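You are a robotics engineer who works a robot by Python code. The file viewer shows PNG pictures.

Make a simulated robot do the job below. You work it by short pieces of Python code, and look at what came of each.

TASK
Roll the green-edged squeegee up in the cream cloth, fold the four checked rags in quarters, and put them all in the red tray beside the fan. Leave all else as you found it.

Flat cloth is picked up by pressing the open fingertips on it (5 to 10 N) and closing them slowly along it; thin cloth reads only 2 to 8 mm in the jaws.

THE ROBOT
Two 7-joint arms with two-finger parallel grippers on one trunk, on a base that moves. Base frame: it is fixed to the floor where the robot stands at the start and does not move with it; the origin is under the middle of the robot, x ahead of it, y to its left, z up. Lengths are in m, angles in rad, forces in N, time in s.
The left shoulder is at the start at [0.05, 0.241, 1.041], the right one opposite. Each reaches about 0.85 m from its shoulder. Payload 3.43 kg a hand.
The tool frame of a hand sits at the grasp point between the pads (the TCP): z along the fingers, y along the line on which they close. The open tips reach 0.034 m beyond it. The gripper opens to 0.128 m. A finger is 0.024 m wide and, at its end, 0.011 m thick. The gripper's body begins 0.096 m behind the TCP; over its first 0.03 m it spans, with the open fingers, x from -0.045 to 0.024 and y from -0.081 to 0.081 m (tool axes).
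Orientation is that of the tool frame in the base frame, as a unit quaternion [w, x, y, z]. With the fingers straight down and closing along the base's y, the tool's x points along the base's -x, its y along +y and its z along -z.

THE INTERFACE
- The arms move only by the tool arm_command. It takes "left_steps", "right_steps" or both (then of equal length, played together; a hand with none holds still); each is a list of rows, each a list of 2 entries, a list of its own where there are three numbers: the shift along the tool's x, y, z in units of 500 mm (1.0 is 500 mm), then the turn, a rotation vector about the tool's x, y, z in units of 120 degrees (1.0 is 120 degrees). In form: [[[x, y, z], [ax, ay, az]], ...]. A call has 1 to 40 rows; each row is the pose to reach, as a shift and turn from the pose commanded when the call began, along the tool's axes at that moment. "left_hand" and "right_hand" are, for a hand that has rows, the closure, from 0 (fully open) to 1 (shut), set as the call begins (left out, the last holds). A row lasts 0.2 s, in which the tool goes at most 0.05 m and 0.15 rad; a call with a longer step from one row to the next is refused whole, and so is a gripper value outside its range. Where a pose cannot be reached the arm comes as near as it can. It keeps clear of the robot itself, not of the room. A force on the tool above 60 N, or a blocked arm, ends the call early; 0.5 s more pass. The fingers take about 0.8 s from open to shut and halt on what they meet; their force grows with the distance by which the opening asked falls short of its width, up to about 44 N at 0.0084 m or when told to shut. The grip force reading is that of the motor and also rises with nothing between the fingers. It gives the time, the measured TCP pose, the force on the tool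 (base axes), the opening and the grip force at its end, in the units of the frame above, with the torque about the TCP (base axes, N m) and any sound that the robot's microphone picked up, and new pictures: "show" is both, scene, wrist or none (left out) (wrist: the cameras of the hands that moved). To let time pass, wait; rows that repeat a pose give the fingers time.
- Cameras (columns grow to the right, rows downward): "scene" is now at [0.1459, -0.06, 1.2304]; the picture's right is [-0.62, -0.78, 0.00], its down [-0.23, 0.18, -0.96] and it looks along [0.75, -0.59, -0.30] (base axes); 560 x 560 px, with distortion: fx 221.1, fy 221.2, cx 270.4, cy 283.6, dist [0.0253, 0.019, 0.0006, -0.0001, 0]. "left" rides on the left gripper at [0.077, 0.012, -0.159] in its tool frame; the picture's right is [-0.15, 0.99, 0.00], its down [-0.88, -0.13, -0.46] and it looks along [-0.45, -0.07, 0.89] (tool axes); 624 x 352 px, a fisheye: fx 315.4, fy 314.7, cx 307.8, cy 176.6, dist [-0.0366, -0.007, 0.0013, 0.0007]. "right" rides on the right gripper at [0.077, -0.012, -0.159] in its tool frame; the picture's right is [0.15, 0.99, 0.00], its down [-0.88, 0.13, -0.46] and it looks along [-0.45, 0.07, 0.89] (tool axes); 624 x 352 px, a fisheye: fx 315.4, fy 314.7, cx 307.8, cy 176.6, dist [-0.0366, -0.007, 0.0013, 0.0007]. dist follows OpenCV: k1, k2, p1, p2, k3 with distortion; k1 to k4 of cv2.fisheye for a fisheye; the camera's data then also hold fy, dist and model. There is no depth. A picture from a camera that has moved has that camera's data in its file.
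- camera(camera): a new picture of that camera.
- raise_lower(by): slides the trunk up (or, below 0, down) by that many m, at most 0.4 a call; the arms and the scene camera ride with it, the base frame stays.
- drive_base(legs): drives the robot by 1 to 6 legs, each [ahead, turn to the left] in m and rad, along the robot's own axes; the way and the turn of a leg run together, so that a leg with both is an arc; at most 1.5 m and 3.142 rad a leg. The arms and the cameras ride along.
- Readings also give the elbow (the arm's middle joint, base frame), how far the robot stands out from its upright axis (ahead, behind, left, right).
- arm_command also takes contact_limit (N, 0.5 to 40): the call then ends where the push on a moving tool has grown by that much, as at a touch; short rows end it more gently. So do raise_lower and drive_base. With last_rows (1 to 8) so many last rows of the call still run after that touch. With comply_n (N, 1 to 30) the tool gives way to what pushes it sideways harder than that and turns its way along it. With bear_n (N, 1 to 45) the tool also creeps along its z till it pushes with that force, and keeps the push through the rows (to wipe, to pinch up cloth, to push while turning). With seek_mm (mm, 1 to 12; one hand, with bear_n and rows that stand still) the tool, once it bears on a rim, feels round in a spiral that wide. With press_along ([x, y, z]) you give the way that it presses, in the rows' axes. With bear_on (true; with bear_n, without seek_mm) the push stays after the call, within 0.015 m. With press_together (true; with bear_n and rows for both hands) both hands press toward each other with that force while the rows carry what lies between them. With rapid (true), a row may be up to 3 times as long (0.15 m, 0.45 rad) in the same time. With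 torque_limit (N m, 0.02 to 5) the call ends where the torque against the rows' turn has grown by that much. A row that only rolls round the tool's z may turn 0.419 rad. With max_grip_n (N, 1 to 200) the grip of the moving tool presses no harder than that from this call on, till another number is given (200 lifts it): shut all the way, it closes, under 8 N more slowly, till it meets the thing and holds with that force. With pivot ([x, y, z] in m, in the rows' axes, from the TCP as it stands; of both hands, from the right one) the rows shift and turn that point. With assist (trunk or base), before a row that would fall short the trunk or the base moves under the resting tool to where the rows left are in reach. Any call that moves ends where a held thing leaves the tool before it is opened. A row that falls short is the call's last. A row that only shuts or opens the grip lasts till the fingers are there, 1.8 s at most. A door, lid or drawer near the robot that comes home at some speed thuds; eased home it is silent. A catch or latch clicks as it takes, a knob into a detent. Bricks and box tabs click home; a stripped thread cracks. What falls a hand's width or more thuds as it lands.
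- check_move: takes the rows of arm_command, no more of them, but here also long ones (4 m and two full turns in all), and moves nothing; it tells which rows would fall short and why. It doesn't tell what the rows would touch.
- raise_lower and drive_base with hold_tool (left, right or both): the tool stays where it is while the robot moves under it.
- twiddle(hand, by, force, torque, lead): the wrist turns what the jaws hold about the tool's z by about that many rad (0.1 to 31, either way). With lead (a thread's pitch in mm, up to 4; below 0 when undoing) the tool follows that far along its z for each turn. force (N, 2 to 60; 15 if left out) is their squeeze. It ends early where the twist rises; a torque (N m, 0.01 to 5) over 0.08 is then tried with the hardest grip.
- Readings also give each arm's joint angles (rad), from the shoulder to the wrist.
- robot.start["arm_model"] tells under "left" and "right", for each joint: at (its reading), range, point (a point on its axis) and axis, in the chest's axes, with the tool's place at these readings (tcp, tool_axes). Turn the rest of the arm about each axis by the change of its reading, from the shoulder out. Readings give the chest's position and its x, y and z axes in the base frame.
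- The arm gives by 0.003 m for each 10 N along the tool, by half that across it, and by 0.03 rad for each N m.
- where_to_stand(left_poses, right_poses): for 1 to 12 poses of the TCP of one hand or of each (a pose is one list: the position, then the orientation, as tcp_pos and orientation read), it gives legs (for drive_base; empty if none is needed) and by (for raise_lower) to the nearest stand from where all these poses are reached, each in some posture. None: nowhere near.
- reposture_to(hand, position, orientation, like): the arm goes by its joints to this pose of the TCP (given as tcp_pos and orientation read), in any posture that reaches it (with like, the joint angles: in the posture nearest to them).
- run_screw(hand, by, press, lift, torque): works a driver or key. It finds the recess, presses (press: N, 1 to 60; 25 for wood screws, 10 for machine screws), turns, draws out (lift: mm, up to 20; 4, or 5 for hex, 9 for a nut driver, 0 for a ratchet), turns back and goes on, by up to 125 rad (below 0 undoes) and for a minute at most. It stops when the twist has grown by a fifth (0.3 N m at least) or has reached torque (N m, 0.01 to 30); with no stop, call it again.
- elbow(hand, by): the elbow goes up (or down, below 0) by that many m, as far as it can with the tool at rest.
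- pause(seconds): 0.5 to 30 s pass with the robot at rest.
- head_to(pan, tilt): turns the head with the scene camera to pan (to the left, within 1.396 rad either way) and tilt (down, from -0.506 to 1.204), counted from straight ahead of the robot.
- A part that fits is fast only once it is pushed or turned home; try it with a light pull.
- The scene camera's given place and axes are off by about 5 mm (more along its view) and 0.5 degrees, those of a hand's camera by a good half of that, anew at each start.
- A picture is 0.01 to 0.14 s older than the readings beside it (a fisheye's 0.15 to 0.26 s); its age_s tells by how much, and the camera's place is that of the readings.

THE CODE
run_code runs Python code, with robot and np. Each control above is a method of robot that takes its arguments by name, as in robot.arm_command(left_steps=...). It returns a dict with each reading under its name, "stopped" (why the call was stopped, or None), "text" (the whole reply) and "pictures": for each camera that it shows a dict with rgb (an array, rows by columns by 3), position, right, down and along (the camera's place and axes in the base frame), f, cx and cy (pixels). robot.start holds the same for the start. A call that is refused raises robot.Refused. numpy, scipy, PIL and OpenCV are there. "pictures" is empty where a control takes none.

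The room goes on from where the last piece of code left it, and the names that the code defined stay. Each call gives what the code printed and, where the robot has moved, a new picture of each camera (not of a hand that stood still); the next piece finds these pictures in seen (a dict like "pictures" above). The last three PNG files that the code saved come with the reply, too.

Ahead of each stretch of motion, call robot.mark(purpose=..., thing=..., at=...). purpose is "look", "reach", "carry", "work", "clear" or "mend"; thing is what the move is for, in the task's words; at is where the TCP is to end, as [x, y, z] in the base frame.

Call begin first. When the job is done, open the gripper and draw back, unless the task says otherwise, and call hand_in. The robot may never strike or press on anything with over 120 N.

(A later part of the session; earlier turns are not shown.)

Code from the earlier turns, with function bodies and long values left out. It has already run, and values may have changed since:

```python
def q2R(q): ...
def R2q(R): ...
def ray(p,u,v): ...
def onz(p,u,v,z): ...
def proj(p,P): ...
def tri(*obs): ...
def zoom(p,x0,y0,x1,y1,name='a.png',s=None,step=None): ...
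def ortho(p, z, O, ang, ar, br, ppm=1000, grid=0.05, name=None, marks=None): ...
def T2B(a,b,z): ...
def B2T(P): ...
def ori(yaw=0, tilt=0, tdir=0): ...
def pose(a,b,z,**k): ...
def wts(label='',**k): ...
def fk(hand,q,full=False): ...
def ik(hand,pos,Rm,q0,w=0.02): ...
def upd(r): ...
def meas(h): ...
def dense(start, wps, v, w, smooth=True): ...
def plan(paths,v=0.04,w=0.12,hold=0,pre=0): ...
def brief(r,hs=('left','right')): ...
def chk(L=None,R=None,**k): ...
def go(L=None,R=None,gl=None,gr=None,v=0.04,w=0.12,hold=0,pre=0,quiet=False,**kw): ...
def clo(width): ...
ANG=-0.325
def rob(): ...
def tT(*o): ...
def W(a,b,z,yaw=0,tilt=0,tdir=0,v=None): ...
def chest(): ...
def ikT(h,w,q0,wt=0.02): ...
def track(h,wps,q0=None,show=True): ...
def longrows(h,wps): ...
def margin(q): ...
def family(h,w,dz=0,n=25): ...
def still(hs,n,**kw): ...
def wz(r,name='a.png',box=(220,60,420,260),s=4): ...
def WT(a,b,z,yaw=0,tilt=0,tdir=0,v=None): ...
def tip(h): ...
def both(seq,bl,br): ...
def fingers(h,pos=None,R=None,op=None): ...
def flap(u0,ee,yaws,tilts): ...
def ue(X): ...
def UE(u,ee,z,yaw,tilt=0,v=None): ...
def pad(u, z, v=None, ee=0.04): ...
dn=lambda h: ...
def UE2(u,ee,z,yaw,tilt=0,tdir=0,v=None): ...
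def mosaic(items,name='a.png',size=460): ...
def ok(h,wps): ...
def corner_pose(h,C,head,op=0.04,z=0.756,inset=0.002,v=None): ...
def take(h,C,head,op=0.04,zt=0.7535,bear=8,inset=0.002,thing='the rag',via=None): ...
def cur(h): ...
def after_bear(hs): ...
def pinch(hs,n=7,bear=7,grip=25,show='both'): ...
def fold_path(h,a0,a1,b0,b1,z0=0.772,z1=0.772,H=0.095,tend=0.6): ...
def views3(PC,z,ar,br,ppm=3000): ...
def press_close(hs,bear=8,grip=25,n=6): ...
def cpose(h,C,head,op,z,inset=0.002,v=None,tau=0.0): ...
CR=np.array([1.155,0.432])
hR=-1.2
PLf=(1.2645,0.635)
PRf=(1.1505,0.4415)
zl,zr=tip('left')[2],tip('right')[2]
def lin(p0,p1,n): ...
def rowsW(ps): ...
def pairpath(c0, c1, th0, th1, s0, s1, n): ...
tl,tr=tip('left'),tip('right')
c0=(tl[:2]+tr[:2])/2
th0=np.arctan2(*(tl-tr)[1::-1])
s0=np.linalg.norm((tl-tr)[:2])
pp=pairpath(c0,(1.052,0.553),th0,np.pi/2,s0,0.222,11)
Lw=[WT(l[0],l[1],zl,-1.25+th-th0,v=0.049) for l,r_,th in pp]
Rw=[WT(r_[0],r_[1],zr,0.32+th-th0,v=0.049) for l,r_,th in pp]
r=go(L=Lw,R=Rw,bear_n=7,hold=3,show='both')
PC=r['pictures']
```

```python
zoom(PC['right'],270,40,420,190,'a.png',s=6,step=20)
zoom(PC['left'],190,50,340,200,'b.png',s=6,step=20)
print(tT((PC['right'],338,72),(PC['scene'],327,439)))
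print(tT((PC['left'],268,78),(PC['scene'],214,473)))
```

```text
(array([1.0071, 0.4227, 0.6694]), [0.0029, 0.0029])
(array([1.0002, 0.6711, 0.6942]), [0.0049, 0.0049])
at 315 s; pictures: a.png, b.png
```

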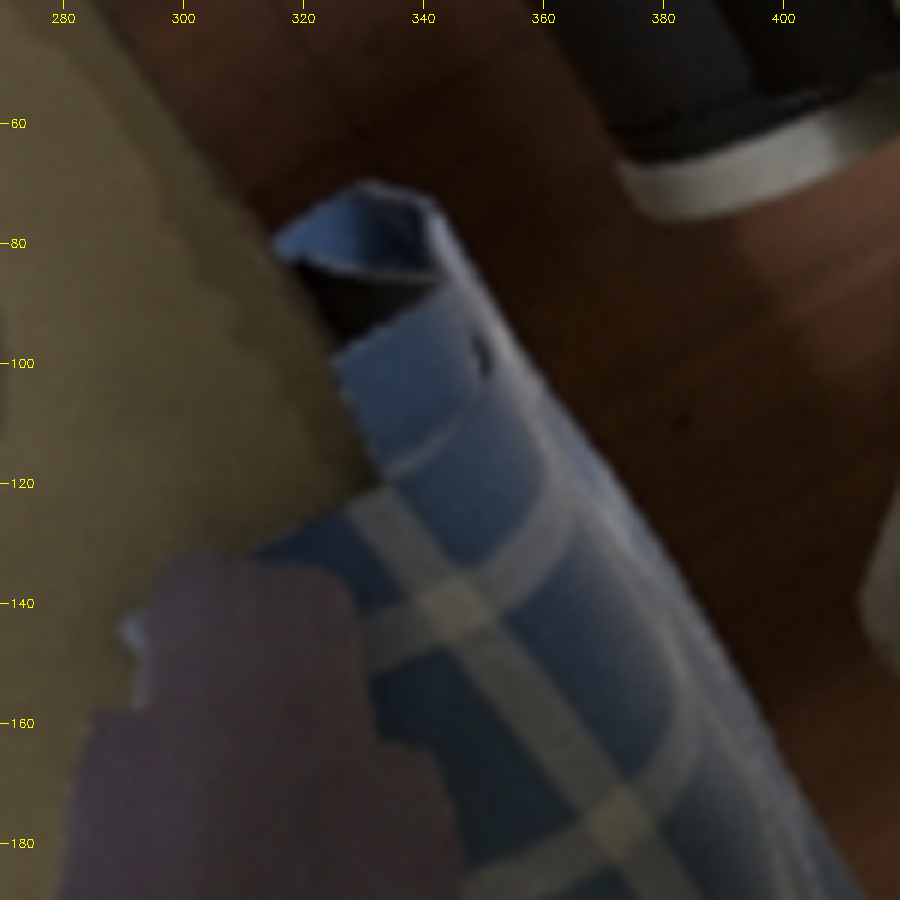

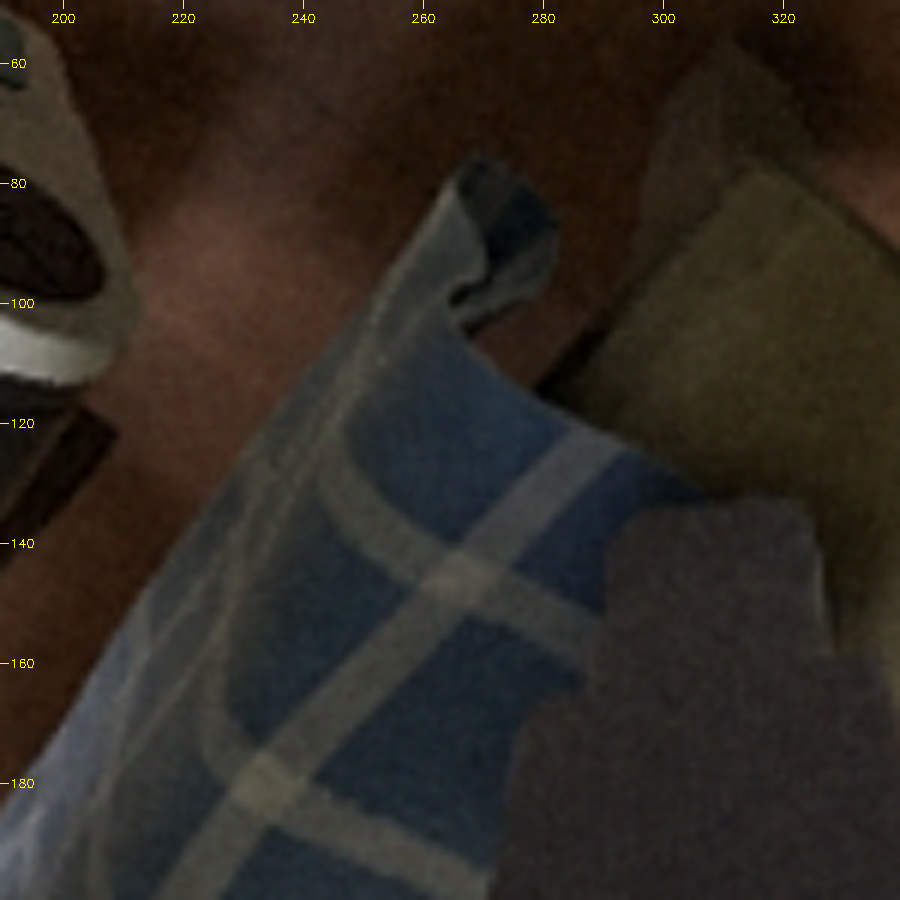

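```python
tl,tr=tip('left'),tip('right')
r=go(L=[WT(1.042,tl[1],tl[2],-0.72,v=0.004)],R=[WT(1.0435,tr[1],tr[2],0.85,v=0.003)],bear_n=7,hold=3,show='both'); after_bear(['left','right']); print(tip('left'),tip('right'))
PC=r['pictures']
zoom(PC['scene'],160,340,380,540,'b.png',s=5,step=20)
zoom(PC['right'],270,40,420,190,'a.png',s=5,step=20)
zoom(PC['left'],190,50,340,200,'c.png',s=5,step=20)
```

```text
t=316.9
  left T=[1.041  0.6631 0.7879] F=[ 2.5 -0.9  8.8] open=0.0000 gf=19.4 q=[ 1.45  0.44 -1.94  2.26  1.22 -1.32  1.16]
  right T=[1.0441 0.4429 0.7876] F=[ 1.6 -1.4  5.9] open=0.0000 gf=34.2 q=[ 0.98  0.77 -1.48  2.37  1.04 -1.64  0.71]
  > left joints allow a turn about the tool's z of: [4.363, -2.269]
  > right joints allow a turn about the tool's z of: [2.618, -4.189]
  > stops so far: 1
[1.0409 0.6631 0.7539] [1.0441 0.4429 0.7536]
at 318 s; pictures: scene, right, left, b.png, a.png, c.png
```

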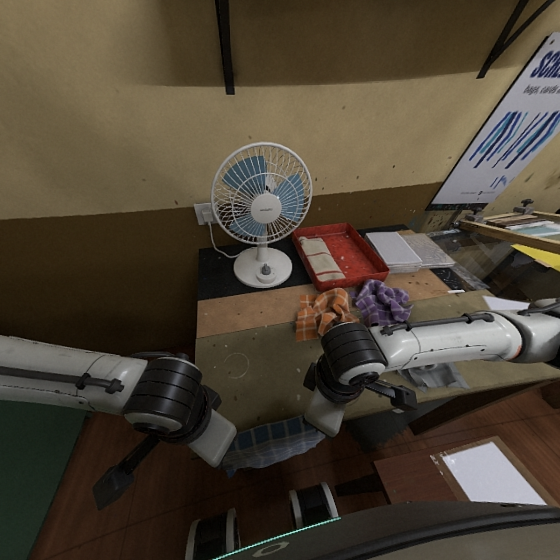

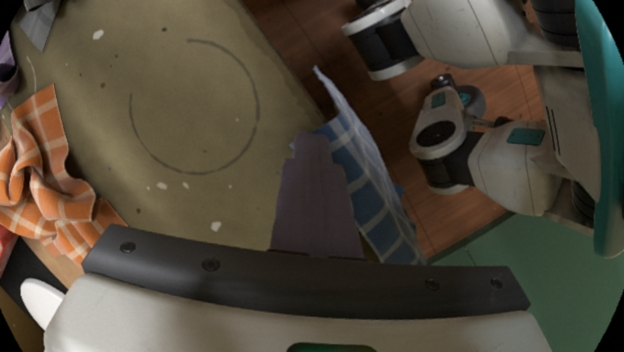

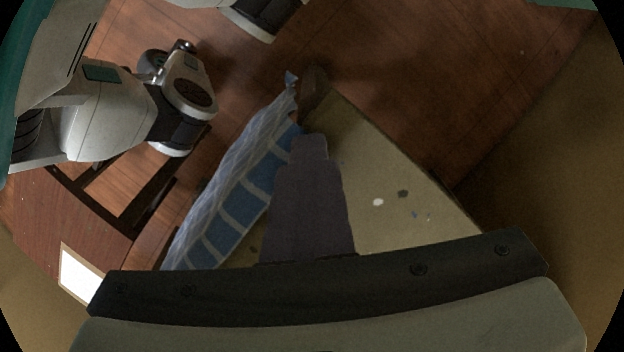

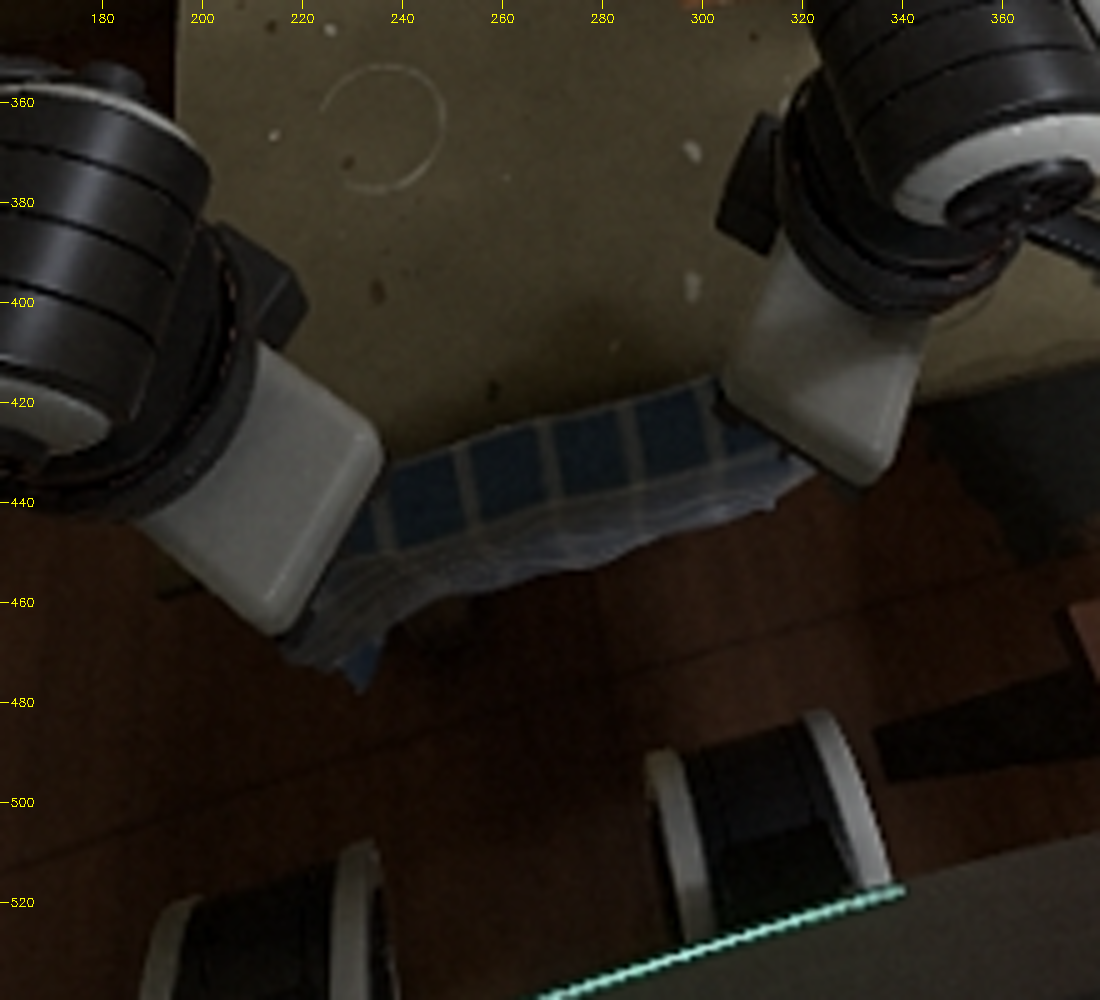

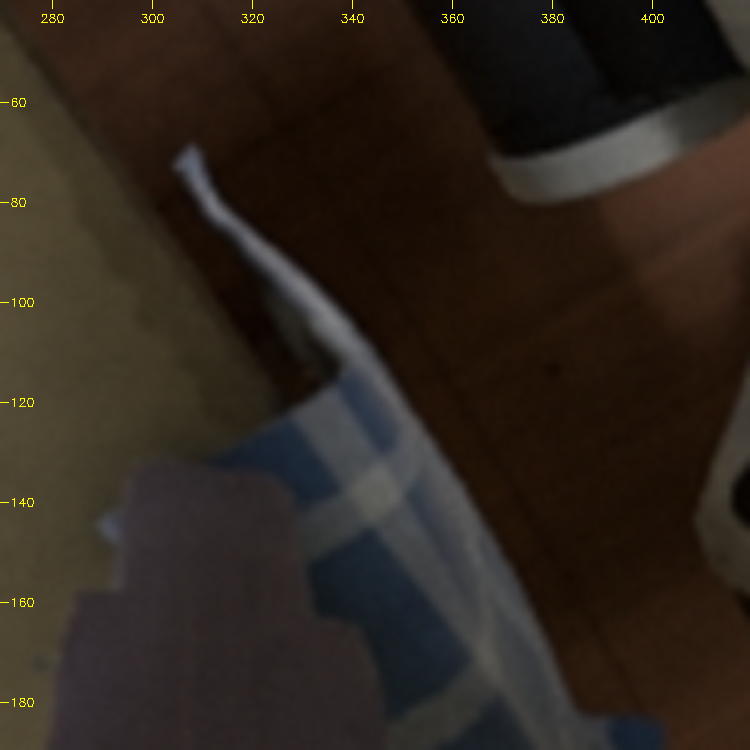

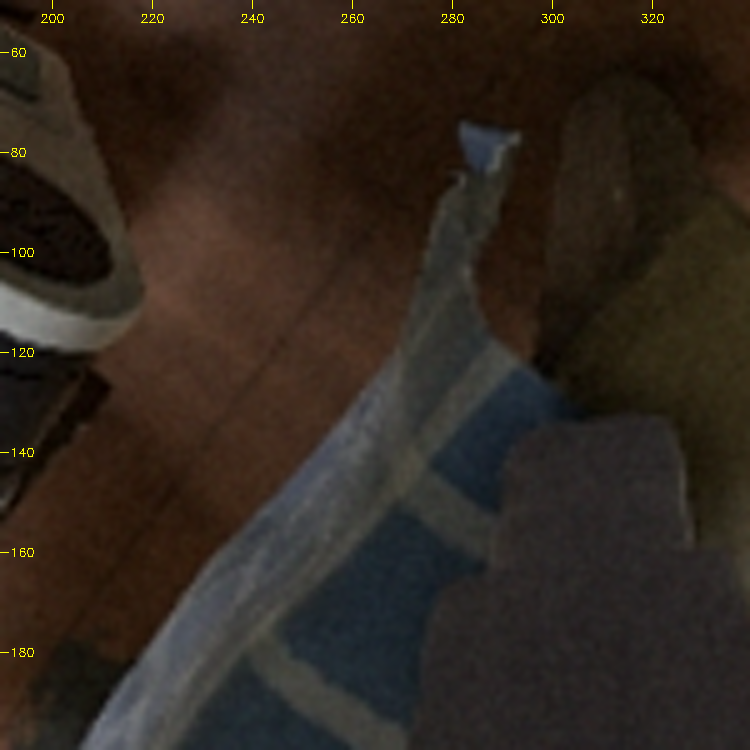

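```python
tl,tr=tip('left'),tip('right')
robot.mark(purpose='mend',thing='the blue checked rag',at=list(map(float,T2B(1.335,0.46,0.7853))))
Lw=[WT(1.07,0.667,tl[2],-0.76,v=0.015),WT(1.17,0.682,tl[2],-0.785,v=0.025),WT(1.335,0.682,tl[2],-0.785,v=0.025)]
Rw=[WT(1.072,0.446,tr[2],0.81,v=0.015),WT(1.17,0.46,tr[2],0.785,v=0.025),WT(1.335,0.46,tr[2],0.785,v=0.025)]
print(chk(L=Lw,R=Rw)['text'])
r=go(L=Lw,R=Rw,bear_n=7,hold=1,show='both'); after_bear(['left','right']); print(tip('left'),tip('right'))
PC=r['pictures']
ortho(PC['scene'],0.755,(0,0),ANG,(1.0,1.42),(0.36,0.76),2200,0.05,'o0.png')
ortho(PC['left'],0.7515,(0,0),ANG,(1.28,1.40),(0.62,0.74),5000,0.01,'o1.png')
ortho(PC['right'],0.7515,(0,0),ANG,(1.28,1.40),(0.40,0.52),5000,0.01,'o2.png')
```

```text
14 rows: every row is in reach
every row is in reach
t=321.7
  left T=[1.3339 0.6821 0.7862] F=[-0.9  0.9  6.4] open=0.0000 gf=19.7 q=[ 1.43  0.24 -1.75  1.08  1.55 -1.33  0.06]
  right T=[1.3337 0.4593 0.7856] F=[-3.   0.4  5.3] open=0.0000 gf=33.9 q=[ 1.2   0.33 -1.32  1.13  1.21 -1.53 -0.02]
  > left joints allow a turn about the tool's z of: [2.967, -2.967]
  > right joints allow a turn about the tool's z of: [3.142, -2.967]
  > stops so far: 1
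[1.3338 0.6824 0.7522] [1.3335 0.4594 0.7516]
at 322 s; pictures: scene, right, left, o0.png, o1.png, o2.png
```

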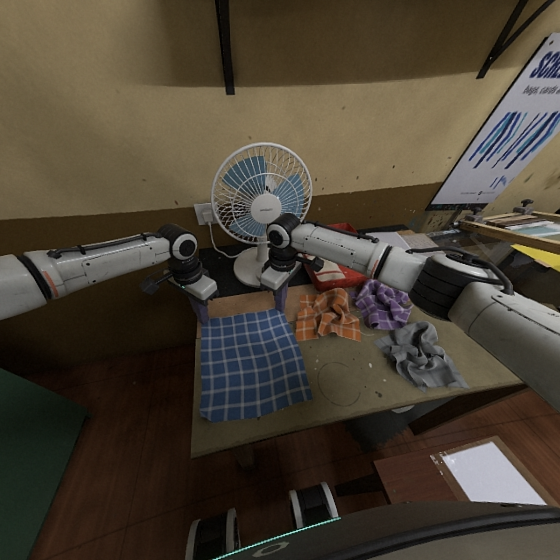

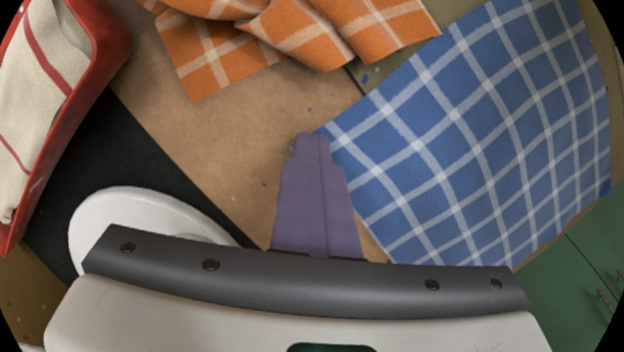

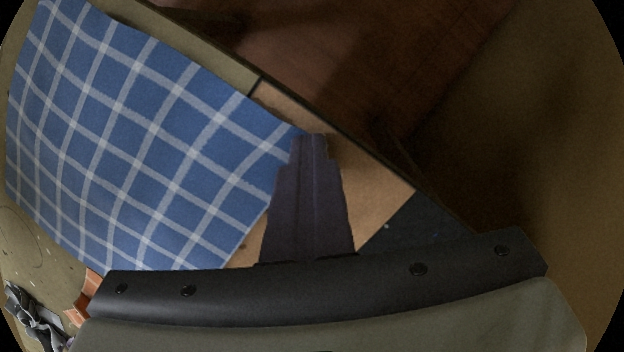

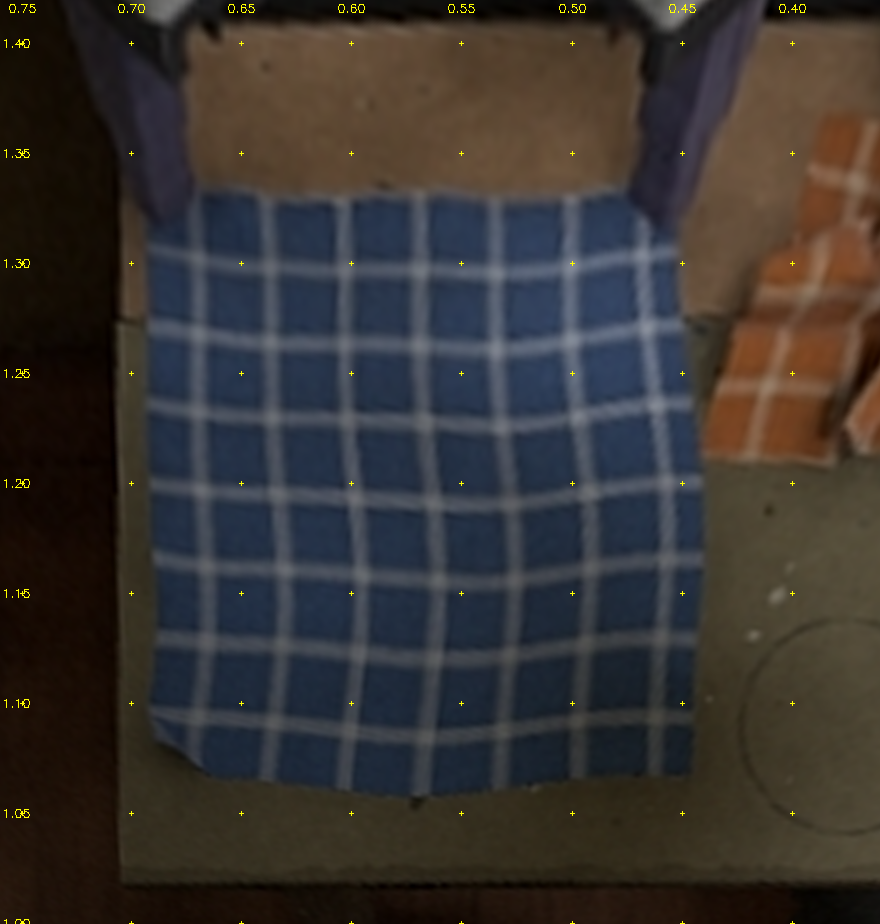

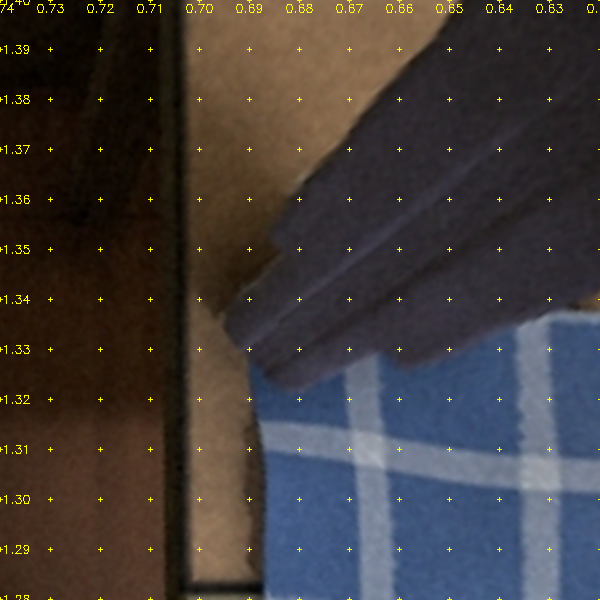

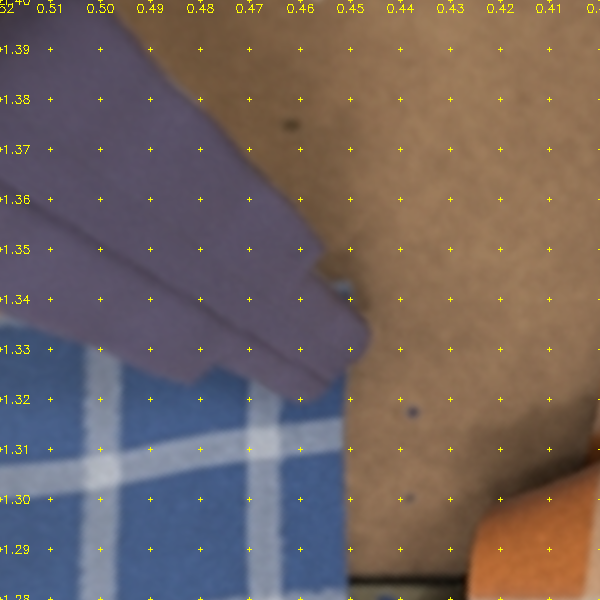

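```python
zoom(PC['scene'],190,395,240,435,'a.png',s=18,step=10)
zoom(PC['left'],10,0,110,70,'b.png',s=9,step=10)
zoom(PC['right'],560,150,624,230,'c.png',s=9,step=10)
```

```text
at 322 s; pictures: a.png, b.png, c.png
```

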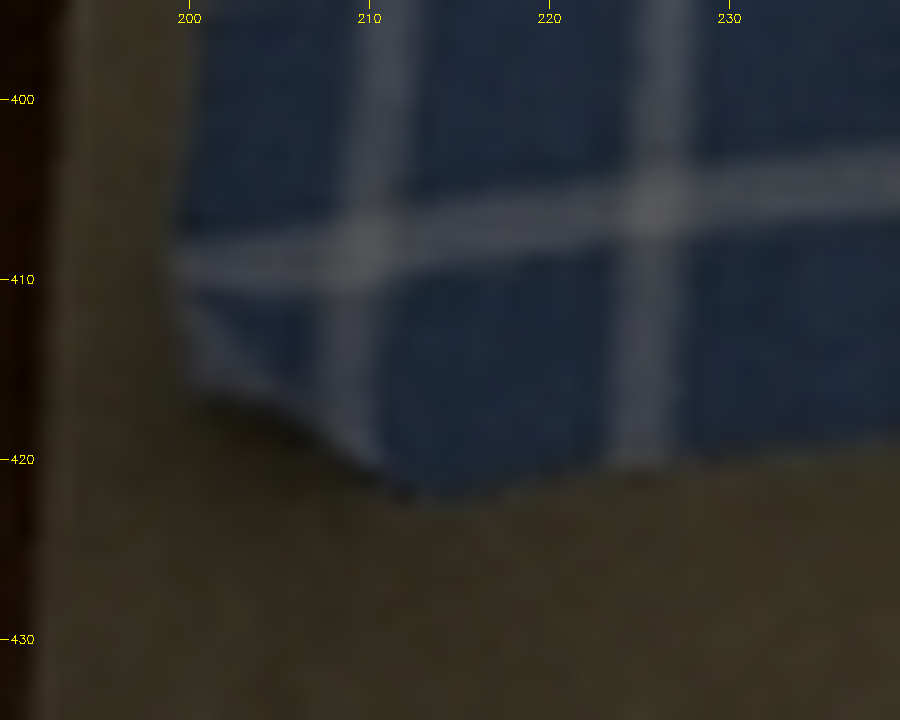

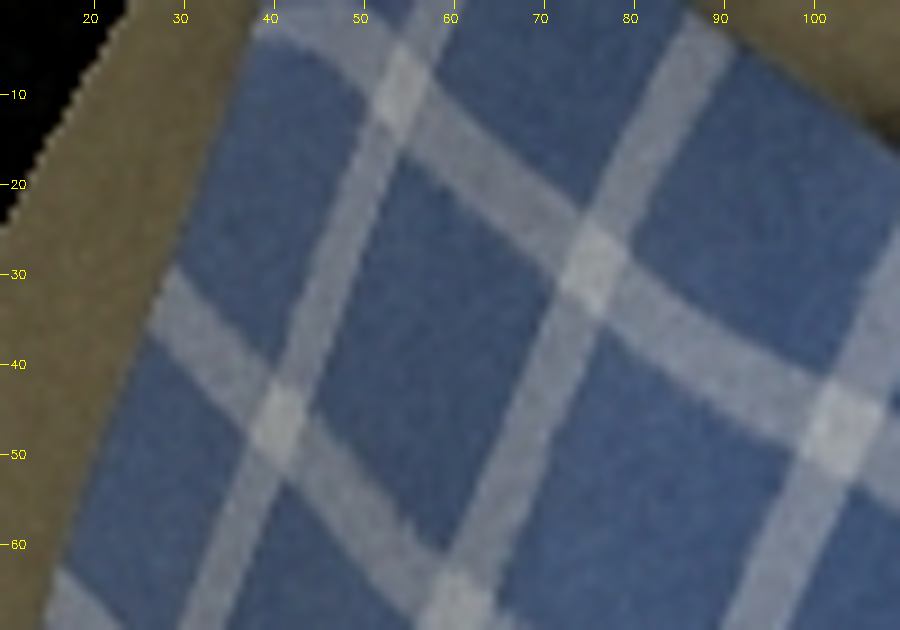

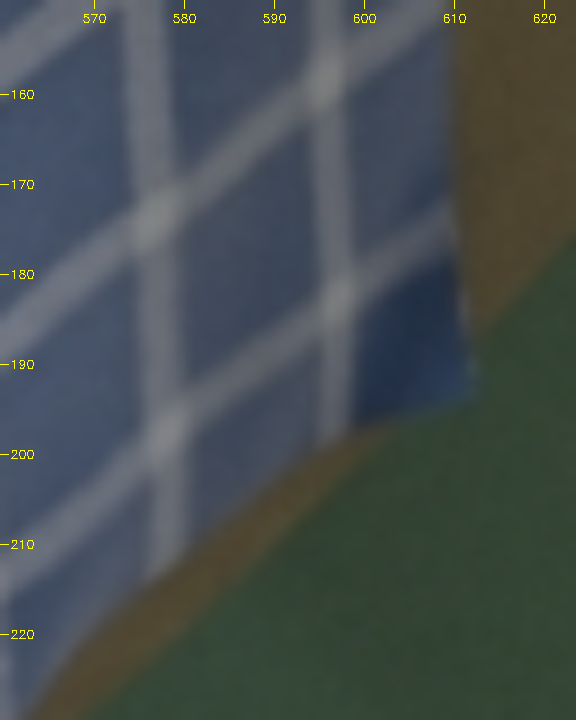

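```python
CL=(1.3425,0.6905); CR=(1.3425,0.451)
tl,tr=tip('left'),tip('right')
robot.mark(purpose='reach',thing='the blue checked rag',at=list(map(float,T2B(1.327,0.4665,0.7853))))
r=go(L=[WT(tl[0],tl[1],0.764,-0.785,v=0.02)],R=[WT(tr[0],tr[1],0.764,0.785,v=0.02)],quiet=True)
r=go(L=[cpose('left',CL,0.785,0.04,0.766,v=0.004)],R=[cpose('right',CR,-0.785,0.04,0.767,v=0.004)],gl=clo(0.04),gr=clo(0.04),max_grip_n=200,hold=2,show='both')
PC=r['pictures']
ortho(PC['left'],0.7515,(0,0),ANG,(1.28,1.40),(0.62,0.74),5000,0.01,'o1.png')
ortho(PC['right'],0.7515,(0,0),ANG,(1.28,1.40),(0.40,0.52),5000,0.01,'o2.png')
```

```text
t=323.5
  left T=[1.3276 0.6755 0.7995] F=[0.7 0.8 0.2] open=0.0400 gf=0.1 q=[ 1.45  0.27 -1.74  1.15  1.54 -1.34  0.11]
  right T=[1.3269 0.4657 0.8004] F=[ 0.5 -0.9 -1.4] open=0.0400 gf=0.1 q=[ 1.21  0.34 -1.31  1.2   1.21 -1.57  0.03]
  > left joints allow a turn about the tool's z of: [2.967, -2.793]
  > right joints allow a turn about the tool's z of: [3.665, -2.967]
  > stops so far: 1
at 324 s; pictures: scene, right, left, o1.png, o2.png
```

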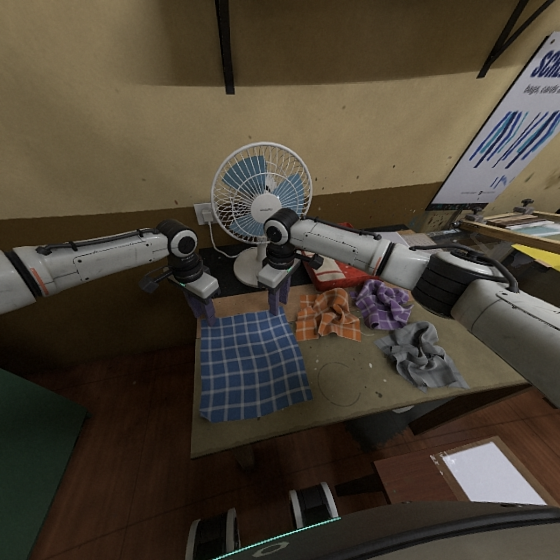

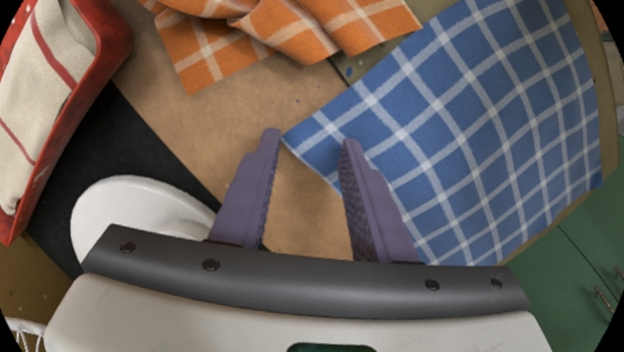

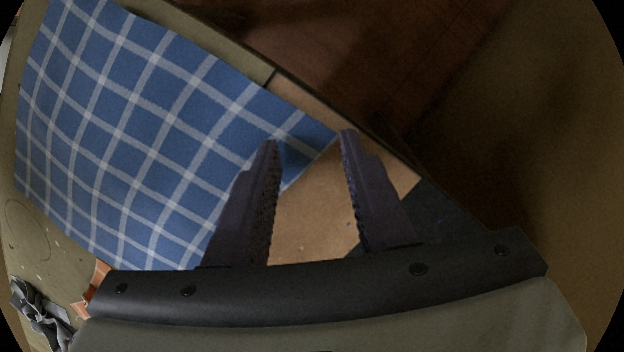

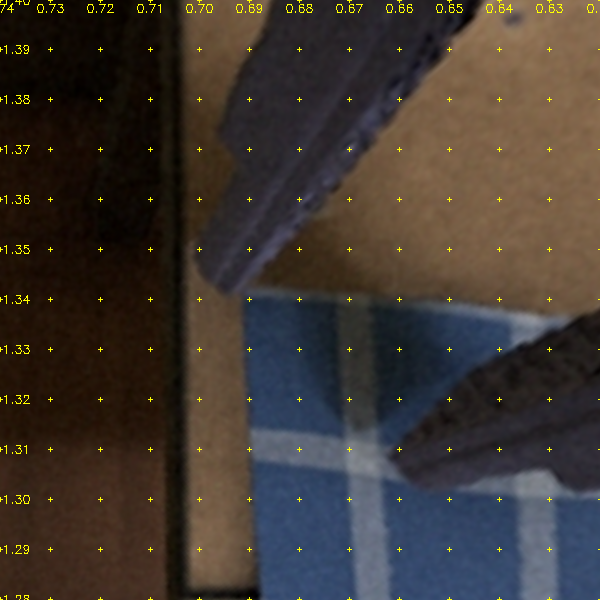

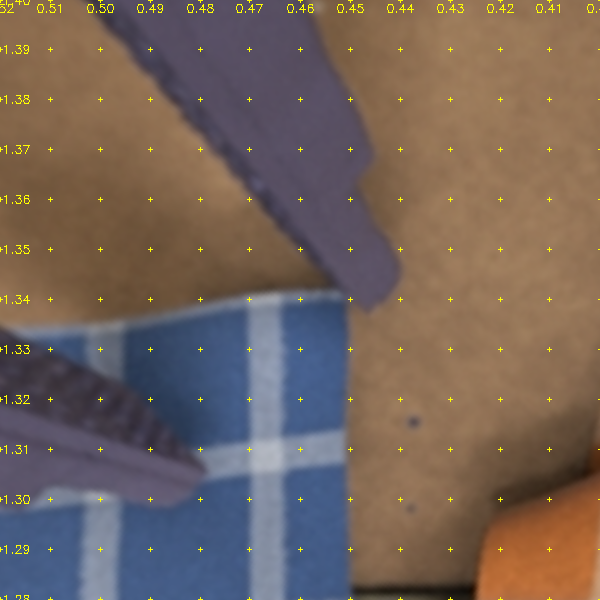

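```python
CL=(1.3425,0.6915); CR=(1.3415,0.4505)
def pinch2(CL,CR,zt,hL=0.785,hR=-0.785,op=0.04,inset=0.003):
    r=go(L=[cpose('left',CL,hL,op,zt+0.0005,inset,v=0.012)],R=[cpose('right',CR,hR,op,zt+0.002,inset,v=0.012)],quiet=True)
    r=still(['left','right'],3,bear_n=8); after_bear(['left','right'])
    tl,tr=tip('left'),tip('right'); print(tl,tr)
    u=(tl-tr)[:2]; u/=np.linalg.norm(u)
    pl=tl[:2]-u*0.013; pr=tr[:2]+u*0.013
    r=go(L=[WT(*pl,tl[2],hL-np.pi/2,v=0.005)],R=[WT(*pr,tr[2],hR+np.pi/2,v=0.005)],gl=1.0,gr=1.0,hold=4,bear_n=8,max_grip_n=25,show='both')
    after_bear(['left','right']); print(tip('left'),tip('right'))
    return r
r=pinch2(CL,CR,0.7515)
PC=r['pictures']
ortho(PC['scene'],0.755,(0,0),ANG,(1.0,1.42),(0.36,0.76),2200,0.05,'o0.png')
wz(PC,'a.png',box=(200,30,440,260),s=3)
```

```text
t=325.1
  left T=[1.3265 0.6757 0.786 ] F=[0.1 1.  7.6] open=0.0400 gf=0.0 q=[ 1.42  0.26 -1.74  1.13  1.52 -1.32  0.1 ]
  right T=[1.3253 0.4661 0.7854] F=[-3.4 -1.9  9.7] open=0.0400 gf=0.0 q=[ 1.18  0.33 -1.32  1.18  1.19 -1.54  0.02]
  > left joints allow a turn about the tool's z of: [2.967, -2.793]
  > right joints allow a turn about the tool's z of: [3.665, -2.967]
  > stops so far: 1
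[1.3267 0.6756 0.752 ] [1.3253 0.4662 0.7514]
t=327.1
  left T=[1.3275 0.6621 0.7862] F=[2.4 1.4 9.1] open=0.0000 gf=13.2 q=[ 1.41  0.22 -1.73  1.08  1.53 -1.33  0.1 ]
  right T=[1.325  0.4803 0.7854] F=[-1.3 -0.3  9. ] open=0.0024 gf=36.2 q=[ 1.19  0.3  -1.32  1.17  1.18 -1.54  0.04]
  > left joints allow a turn about the tool's z of: [2.967, -2.793]
  > right joints allow a turn about the tool's z of: [3.491, -2.967]
  > stops so far: 1
[1.3274 0.6621 0.7522] [1.3252 0.4804 0.7514]
at 327 s; pictures: scene, right, left, o0.png, a.png
```

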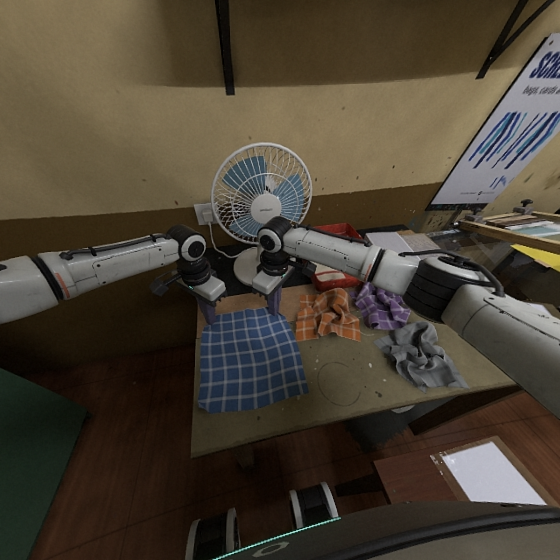

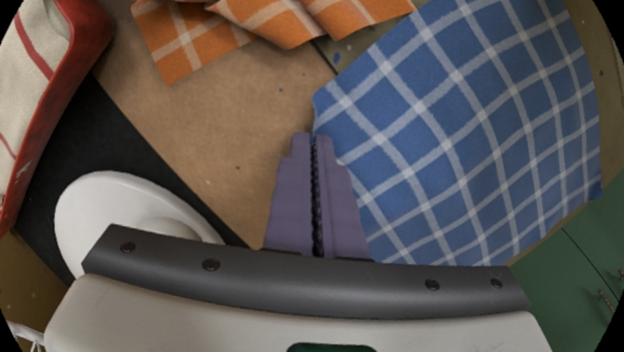

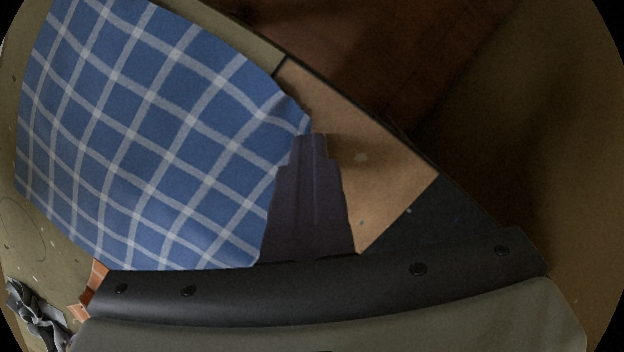

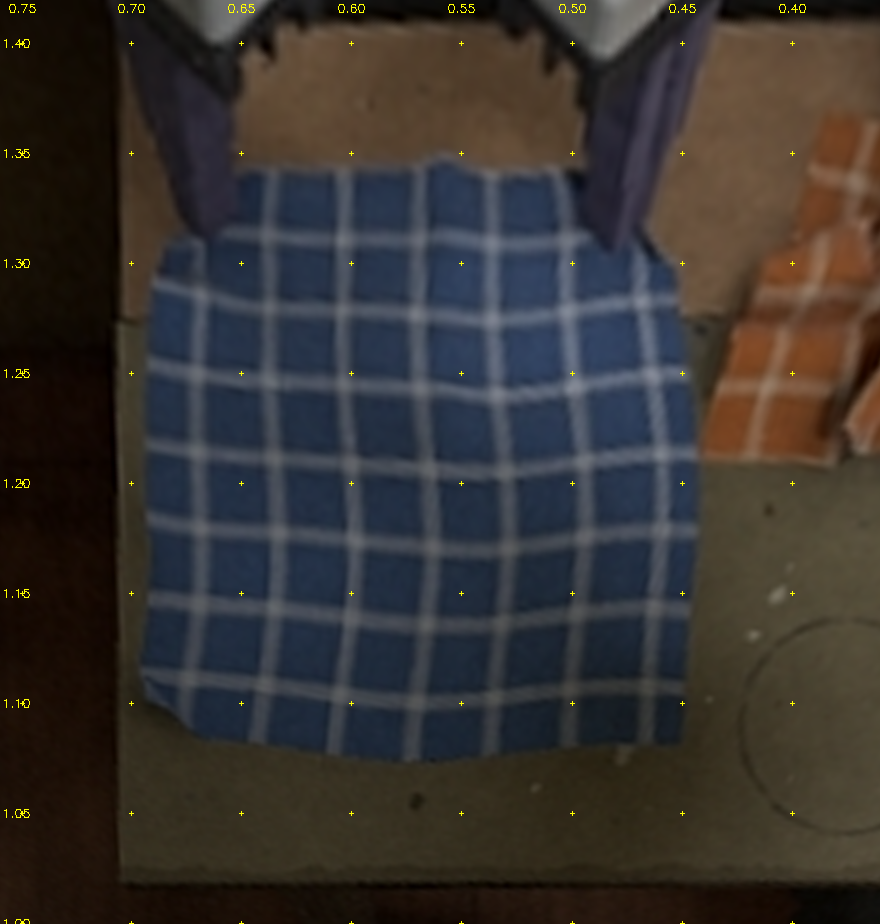

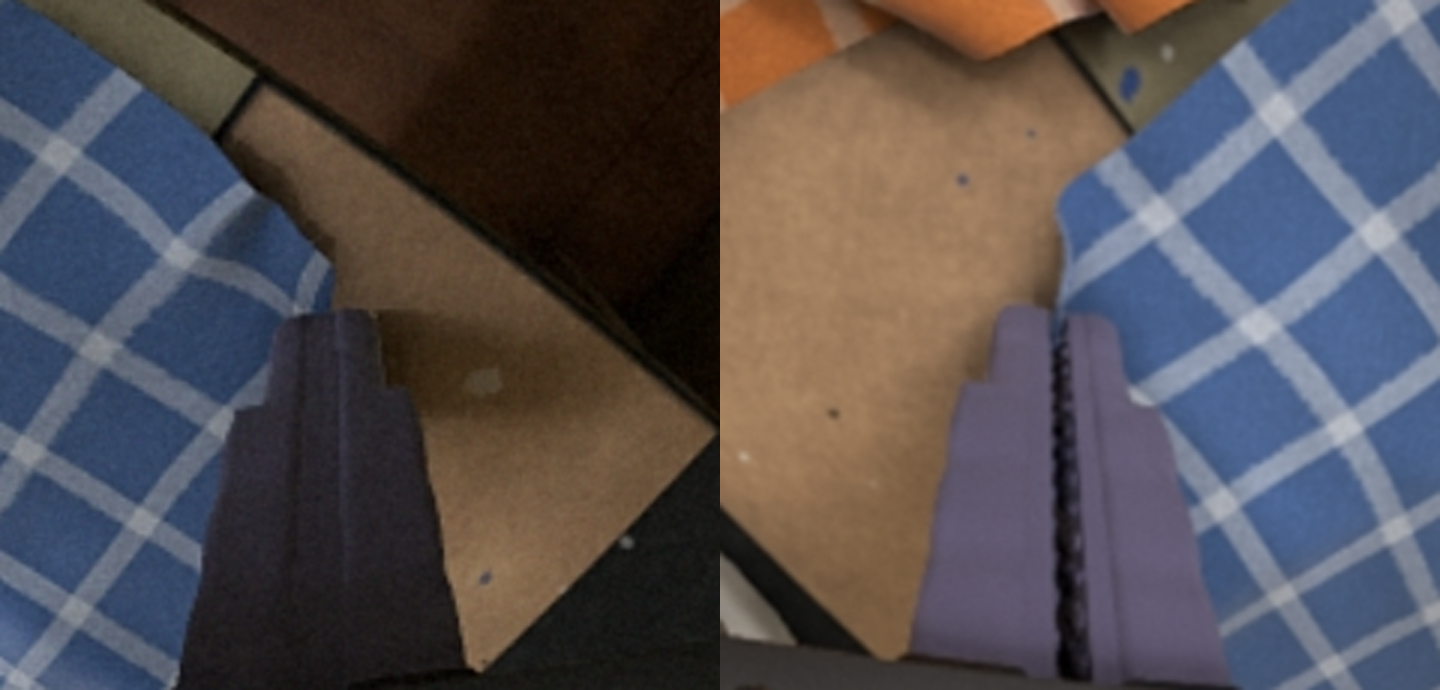

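```python
tl,tr=tip('left'),tip('right')
robot.mark(purpose='work',thing='the blue checked rag',at=list(map(float,T2B(1.12,0.48,0.80))))
r=go(L=[WT(1.326,0.663,0.777,-0.785,v=0.015)],R=[WT(1.325,0.480,0.778,0.785,v=0.015)],hold=1,show='both')
PC=r['pictures']
wz(PC,'a.png',box=(200,30,440,260),s=3)
zoom(PC['scene'],180,280,310,360,'b.png',s=8,step=20)
```

```text
t=328.7
  left T=[1.325  0.6632 0.8086] F=[ 0.3  0.5 -0.2] open=0.0000 gf=13.4 q=[ 1.45  0.24 -1.71  1.14  1.54 -1.38  0.12]
  right T=[1.3251 0.4788 0.8091] F=[-1.  -0.1 -2.8] open=0.0024 gf=27.1 q=[ 1.22  0.31 -1.3   1.19  1.2  -1.6   0.05]
  > left joints allow a turn about the tool's z of: [3.142, -2.793]
  > right joints allow a turn about the tool's z of: [3.491, -2.967]
  > stops so far: 1
at 329 s; pictures: scene, right, left, a.png, b.png
```

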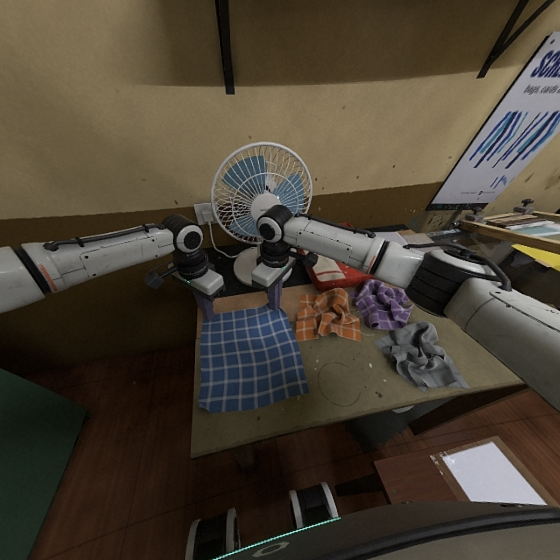

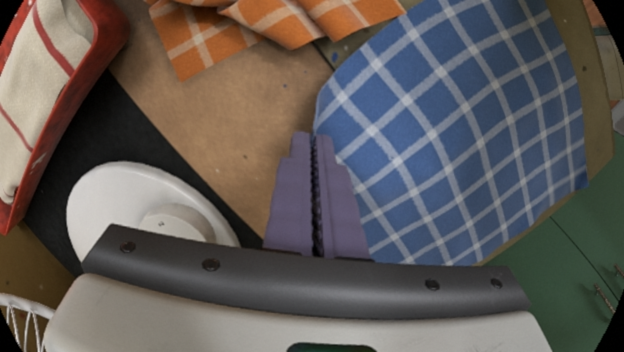

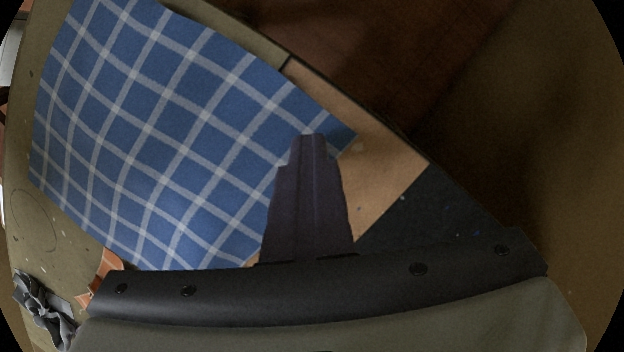

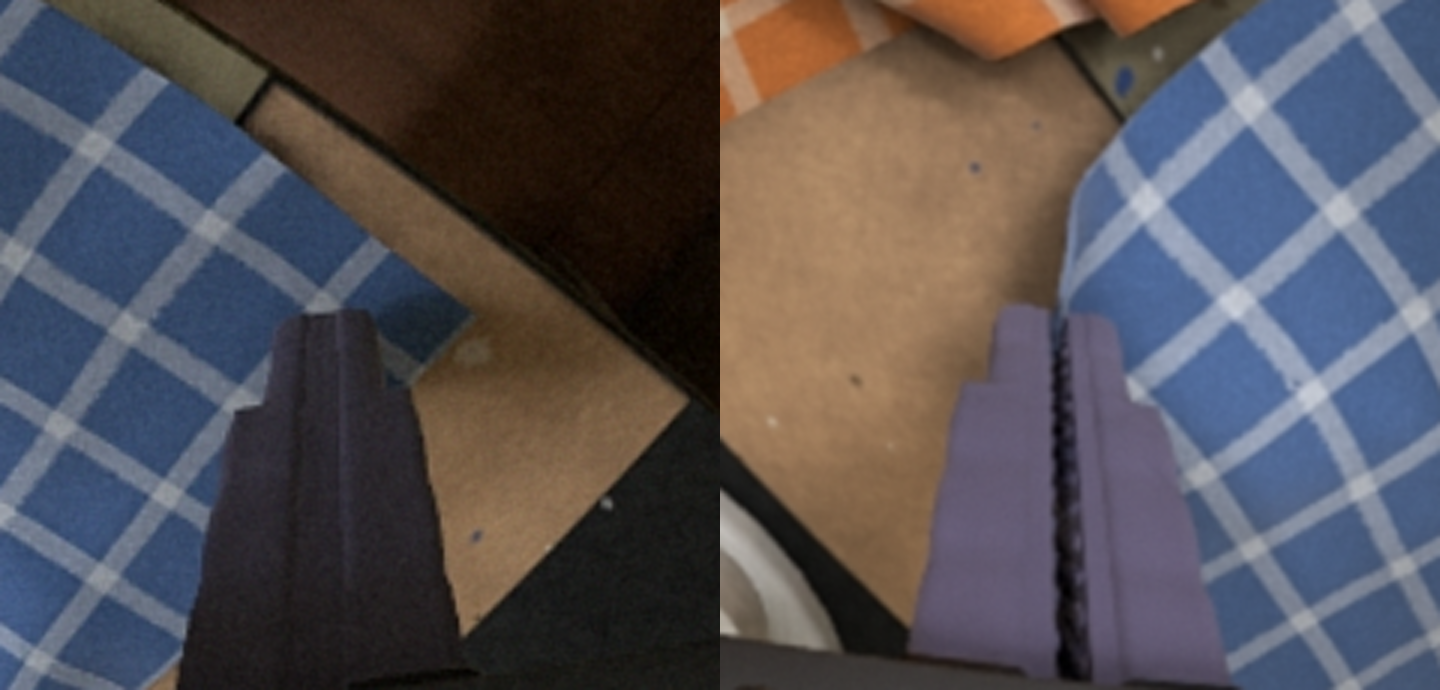

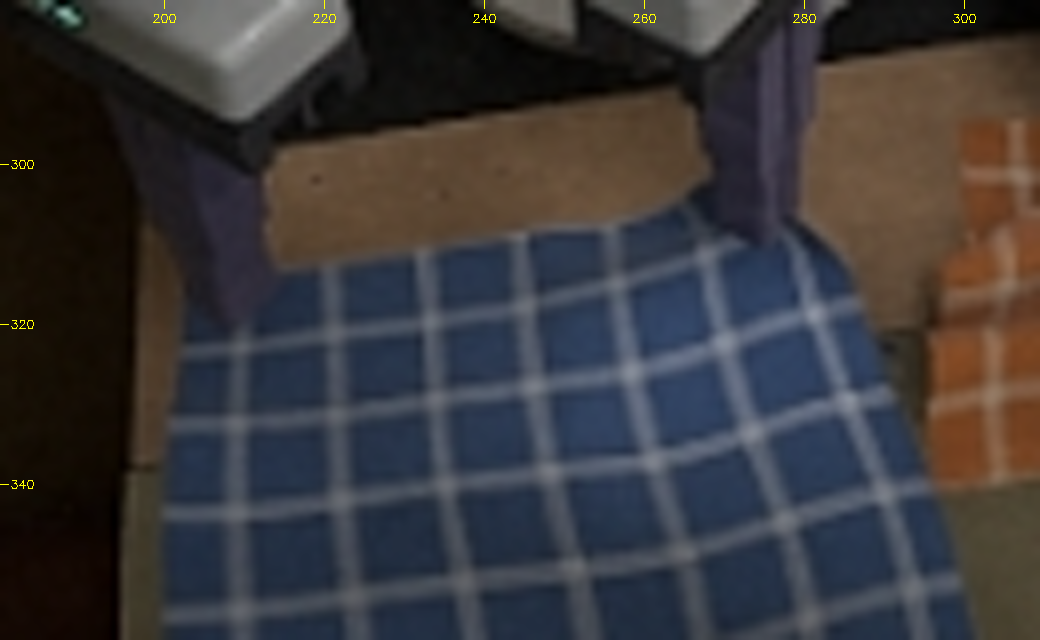

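```python
Cn=B2T(onz(PC['left'],357.5,135,0.7517)); print(Cn)
robot.mark(purpose='mend',thing='the blue checked rag',at=list(map(float,T2B(Cn[0]-0.016,Cn[1]-0.016,0.786))))
r=go(L=[cpose('left',Cn[:2],0.785,0.04,0.766,0.002,v=0.006)],R=[WT(1.332,0.491,0.778,0.785,v=0.005)],gl=clo(0.04),hold=1,show='both')
PC=r['pictures']
ortho(PC['left'],0.7517,(0,0),ANG,(1.28,1.40),(0.62,0.74),5000,0.01,'o1.png')
```

```text
[1.3528 0.6854 0.7517]
t=329.7
  left T=[1.3366 0.6703 0.7973] F=[1.2 1.2 0.8] open=0.0400 gf=0.1 q=[ 1.43  0.23 -1.71  1.07  1.53 -1.35  0.07]
  right T=[1.3326 0.4892 0.8094] F=[-1.9  0.  -1.8] open=0.0024 gf=26.6 q=[ 1.23  0.26 -1.3   1.13  1.2  -1.59  0.04]
  > left joints allow a turn about the tool's z of: [2.967, -2.967]
  > right joints allow a turn about the tool's z of: [3.491, -2.967]
  > stops so far: 1
at 330 s; pictures: scene, right, left, o1.png
```

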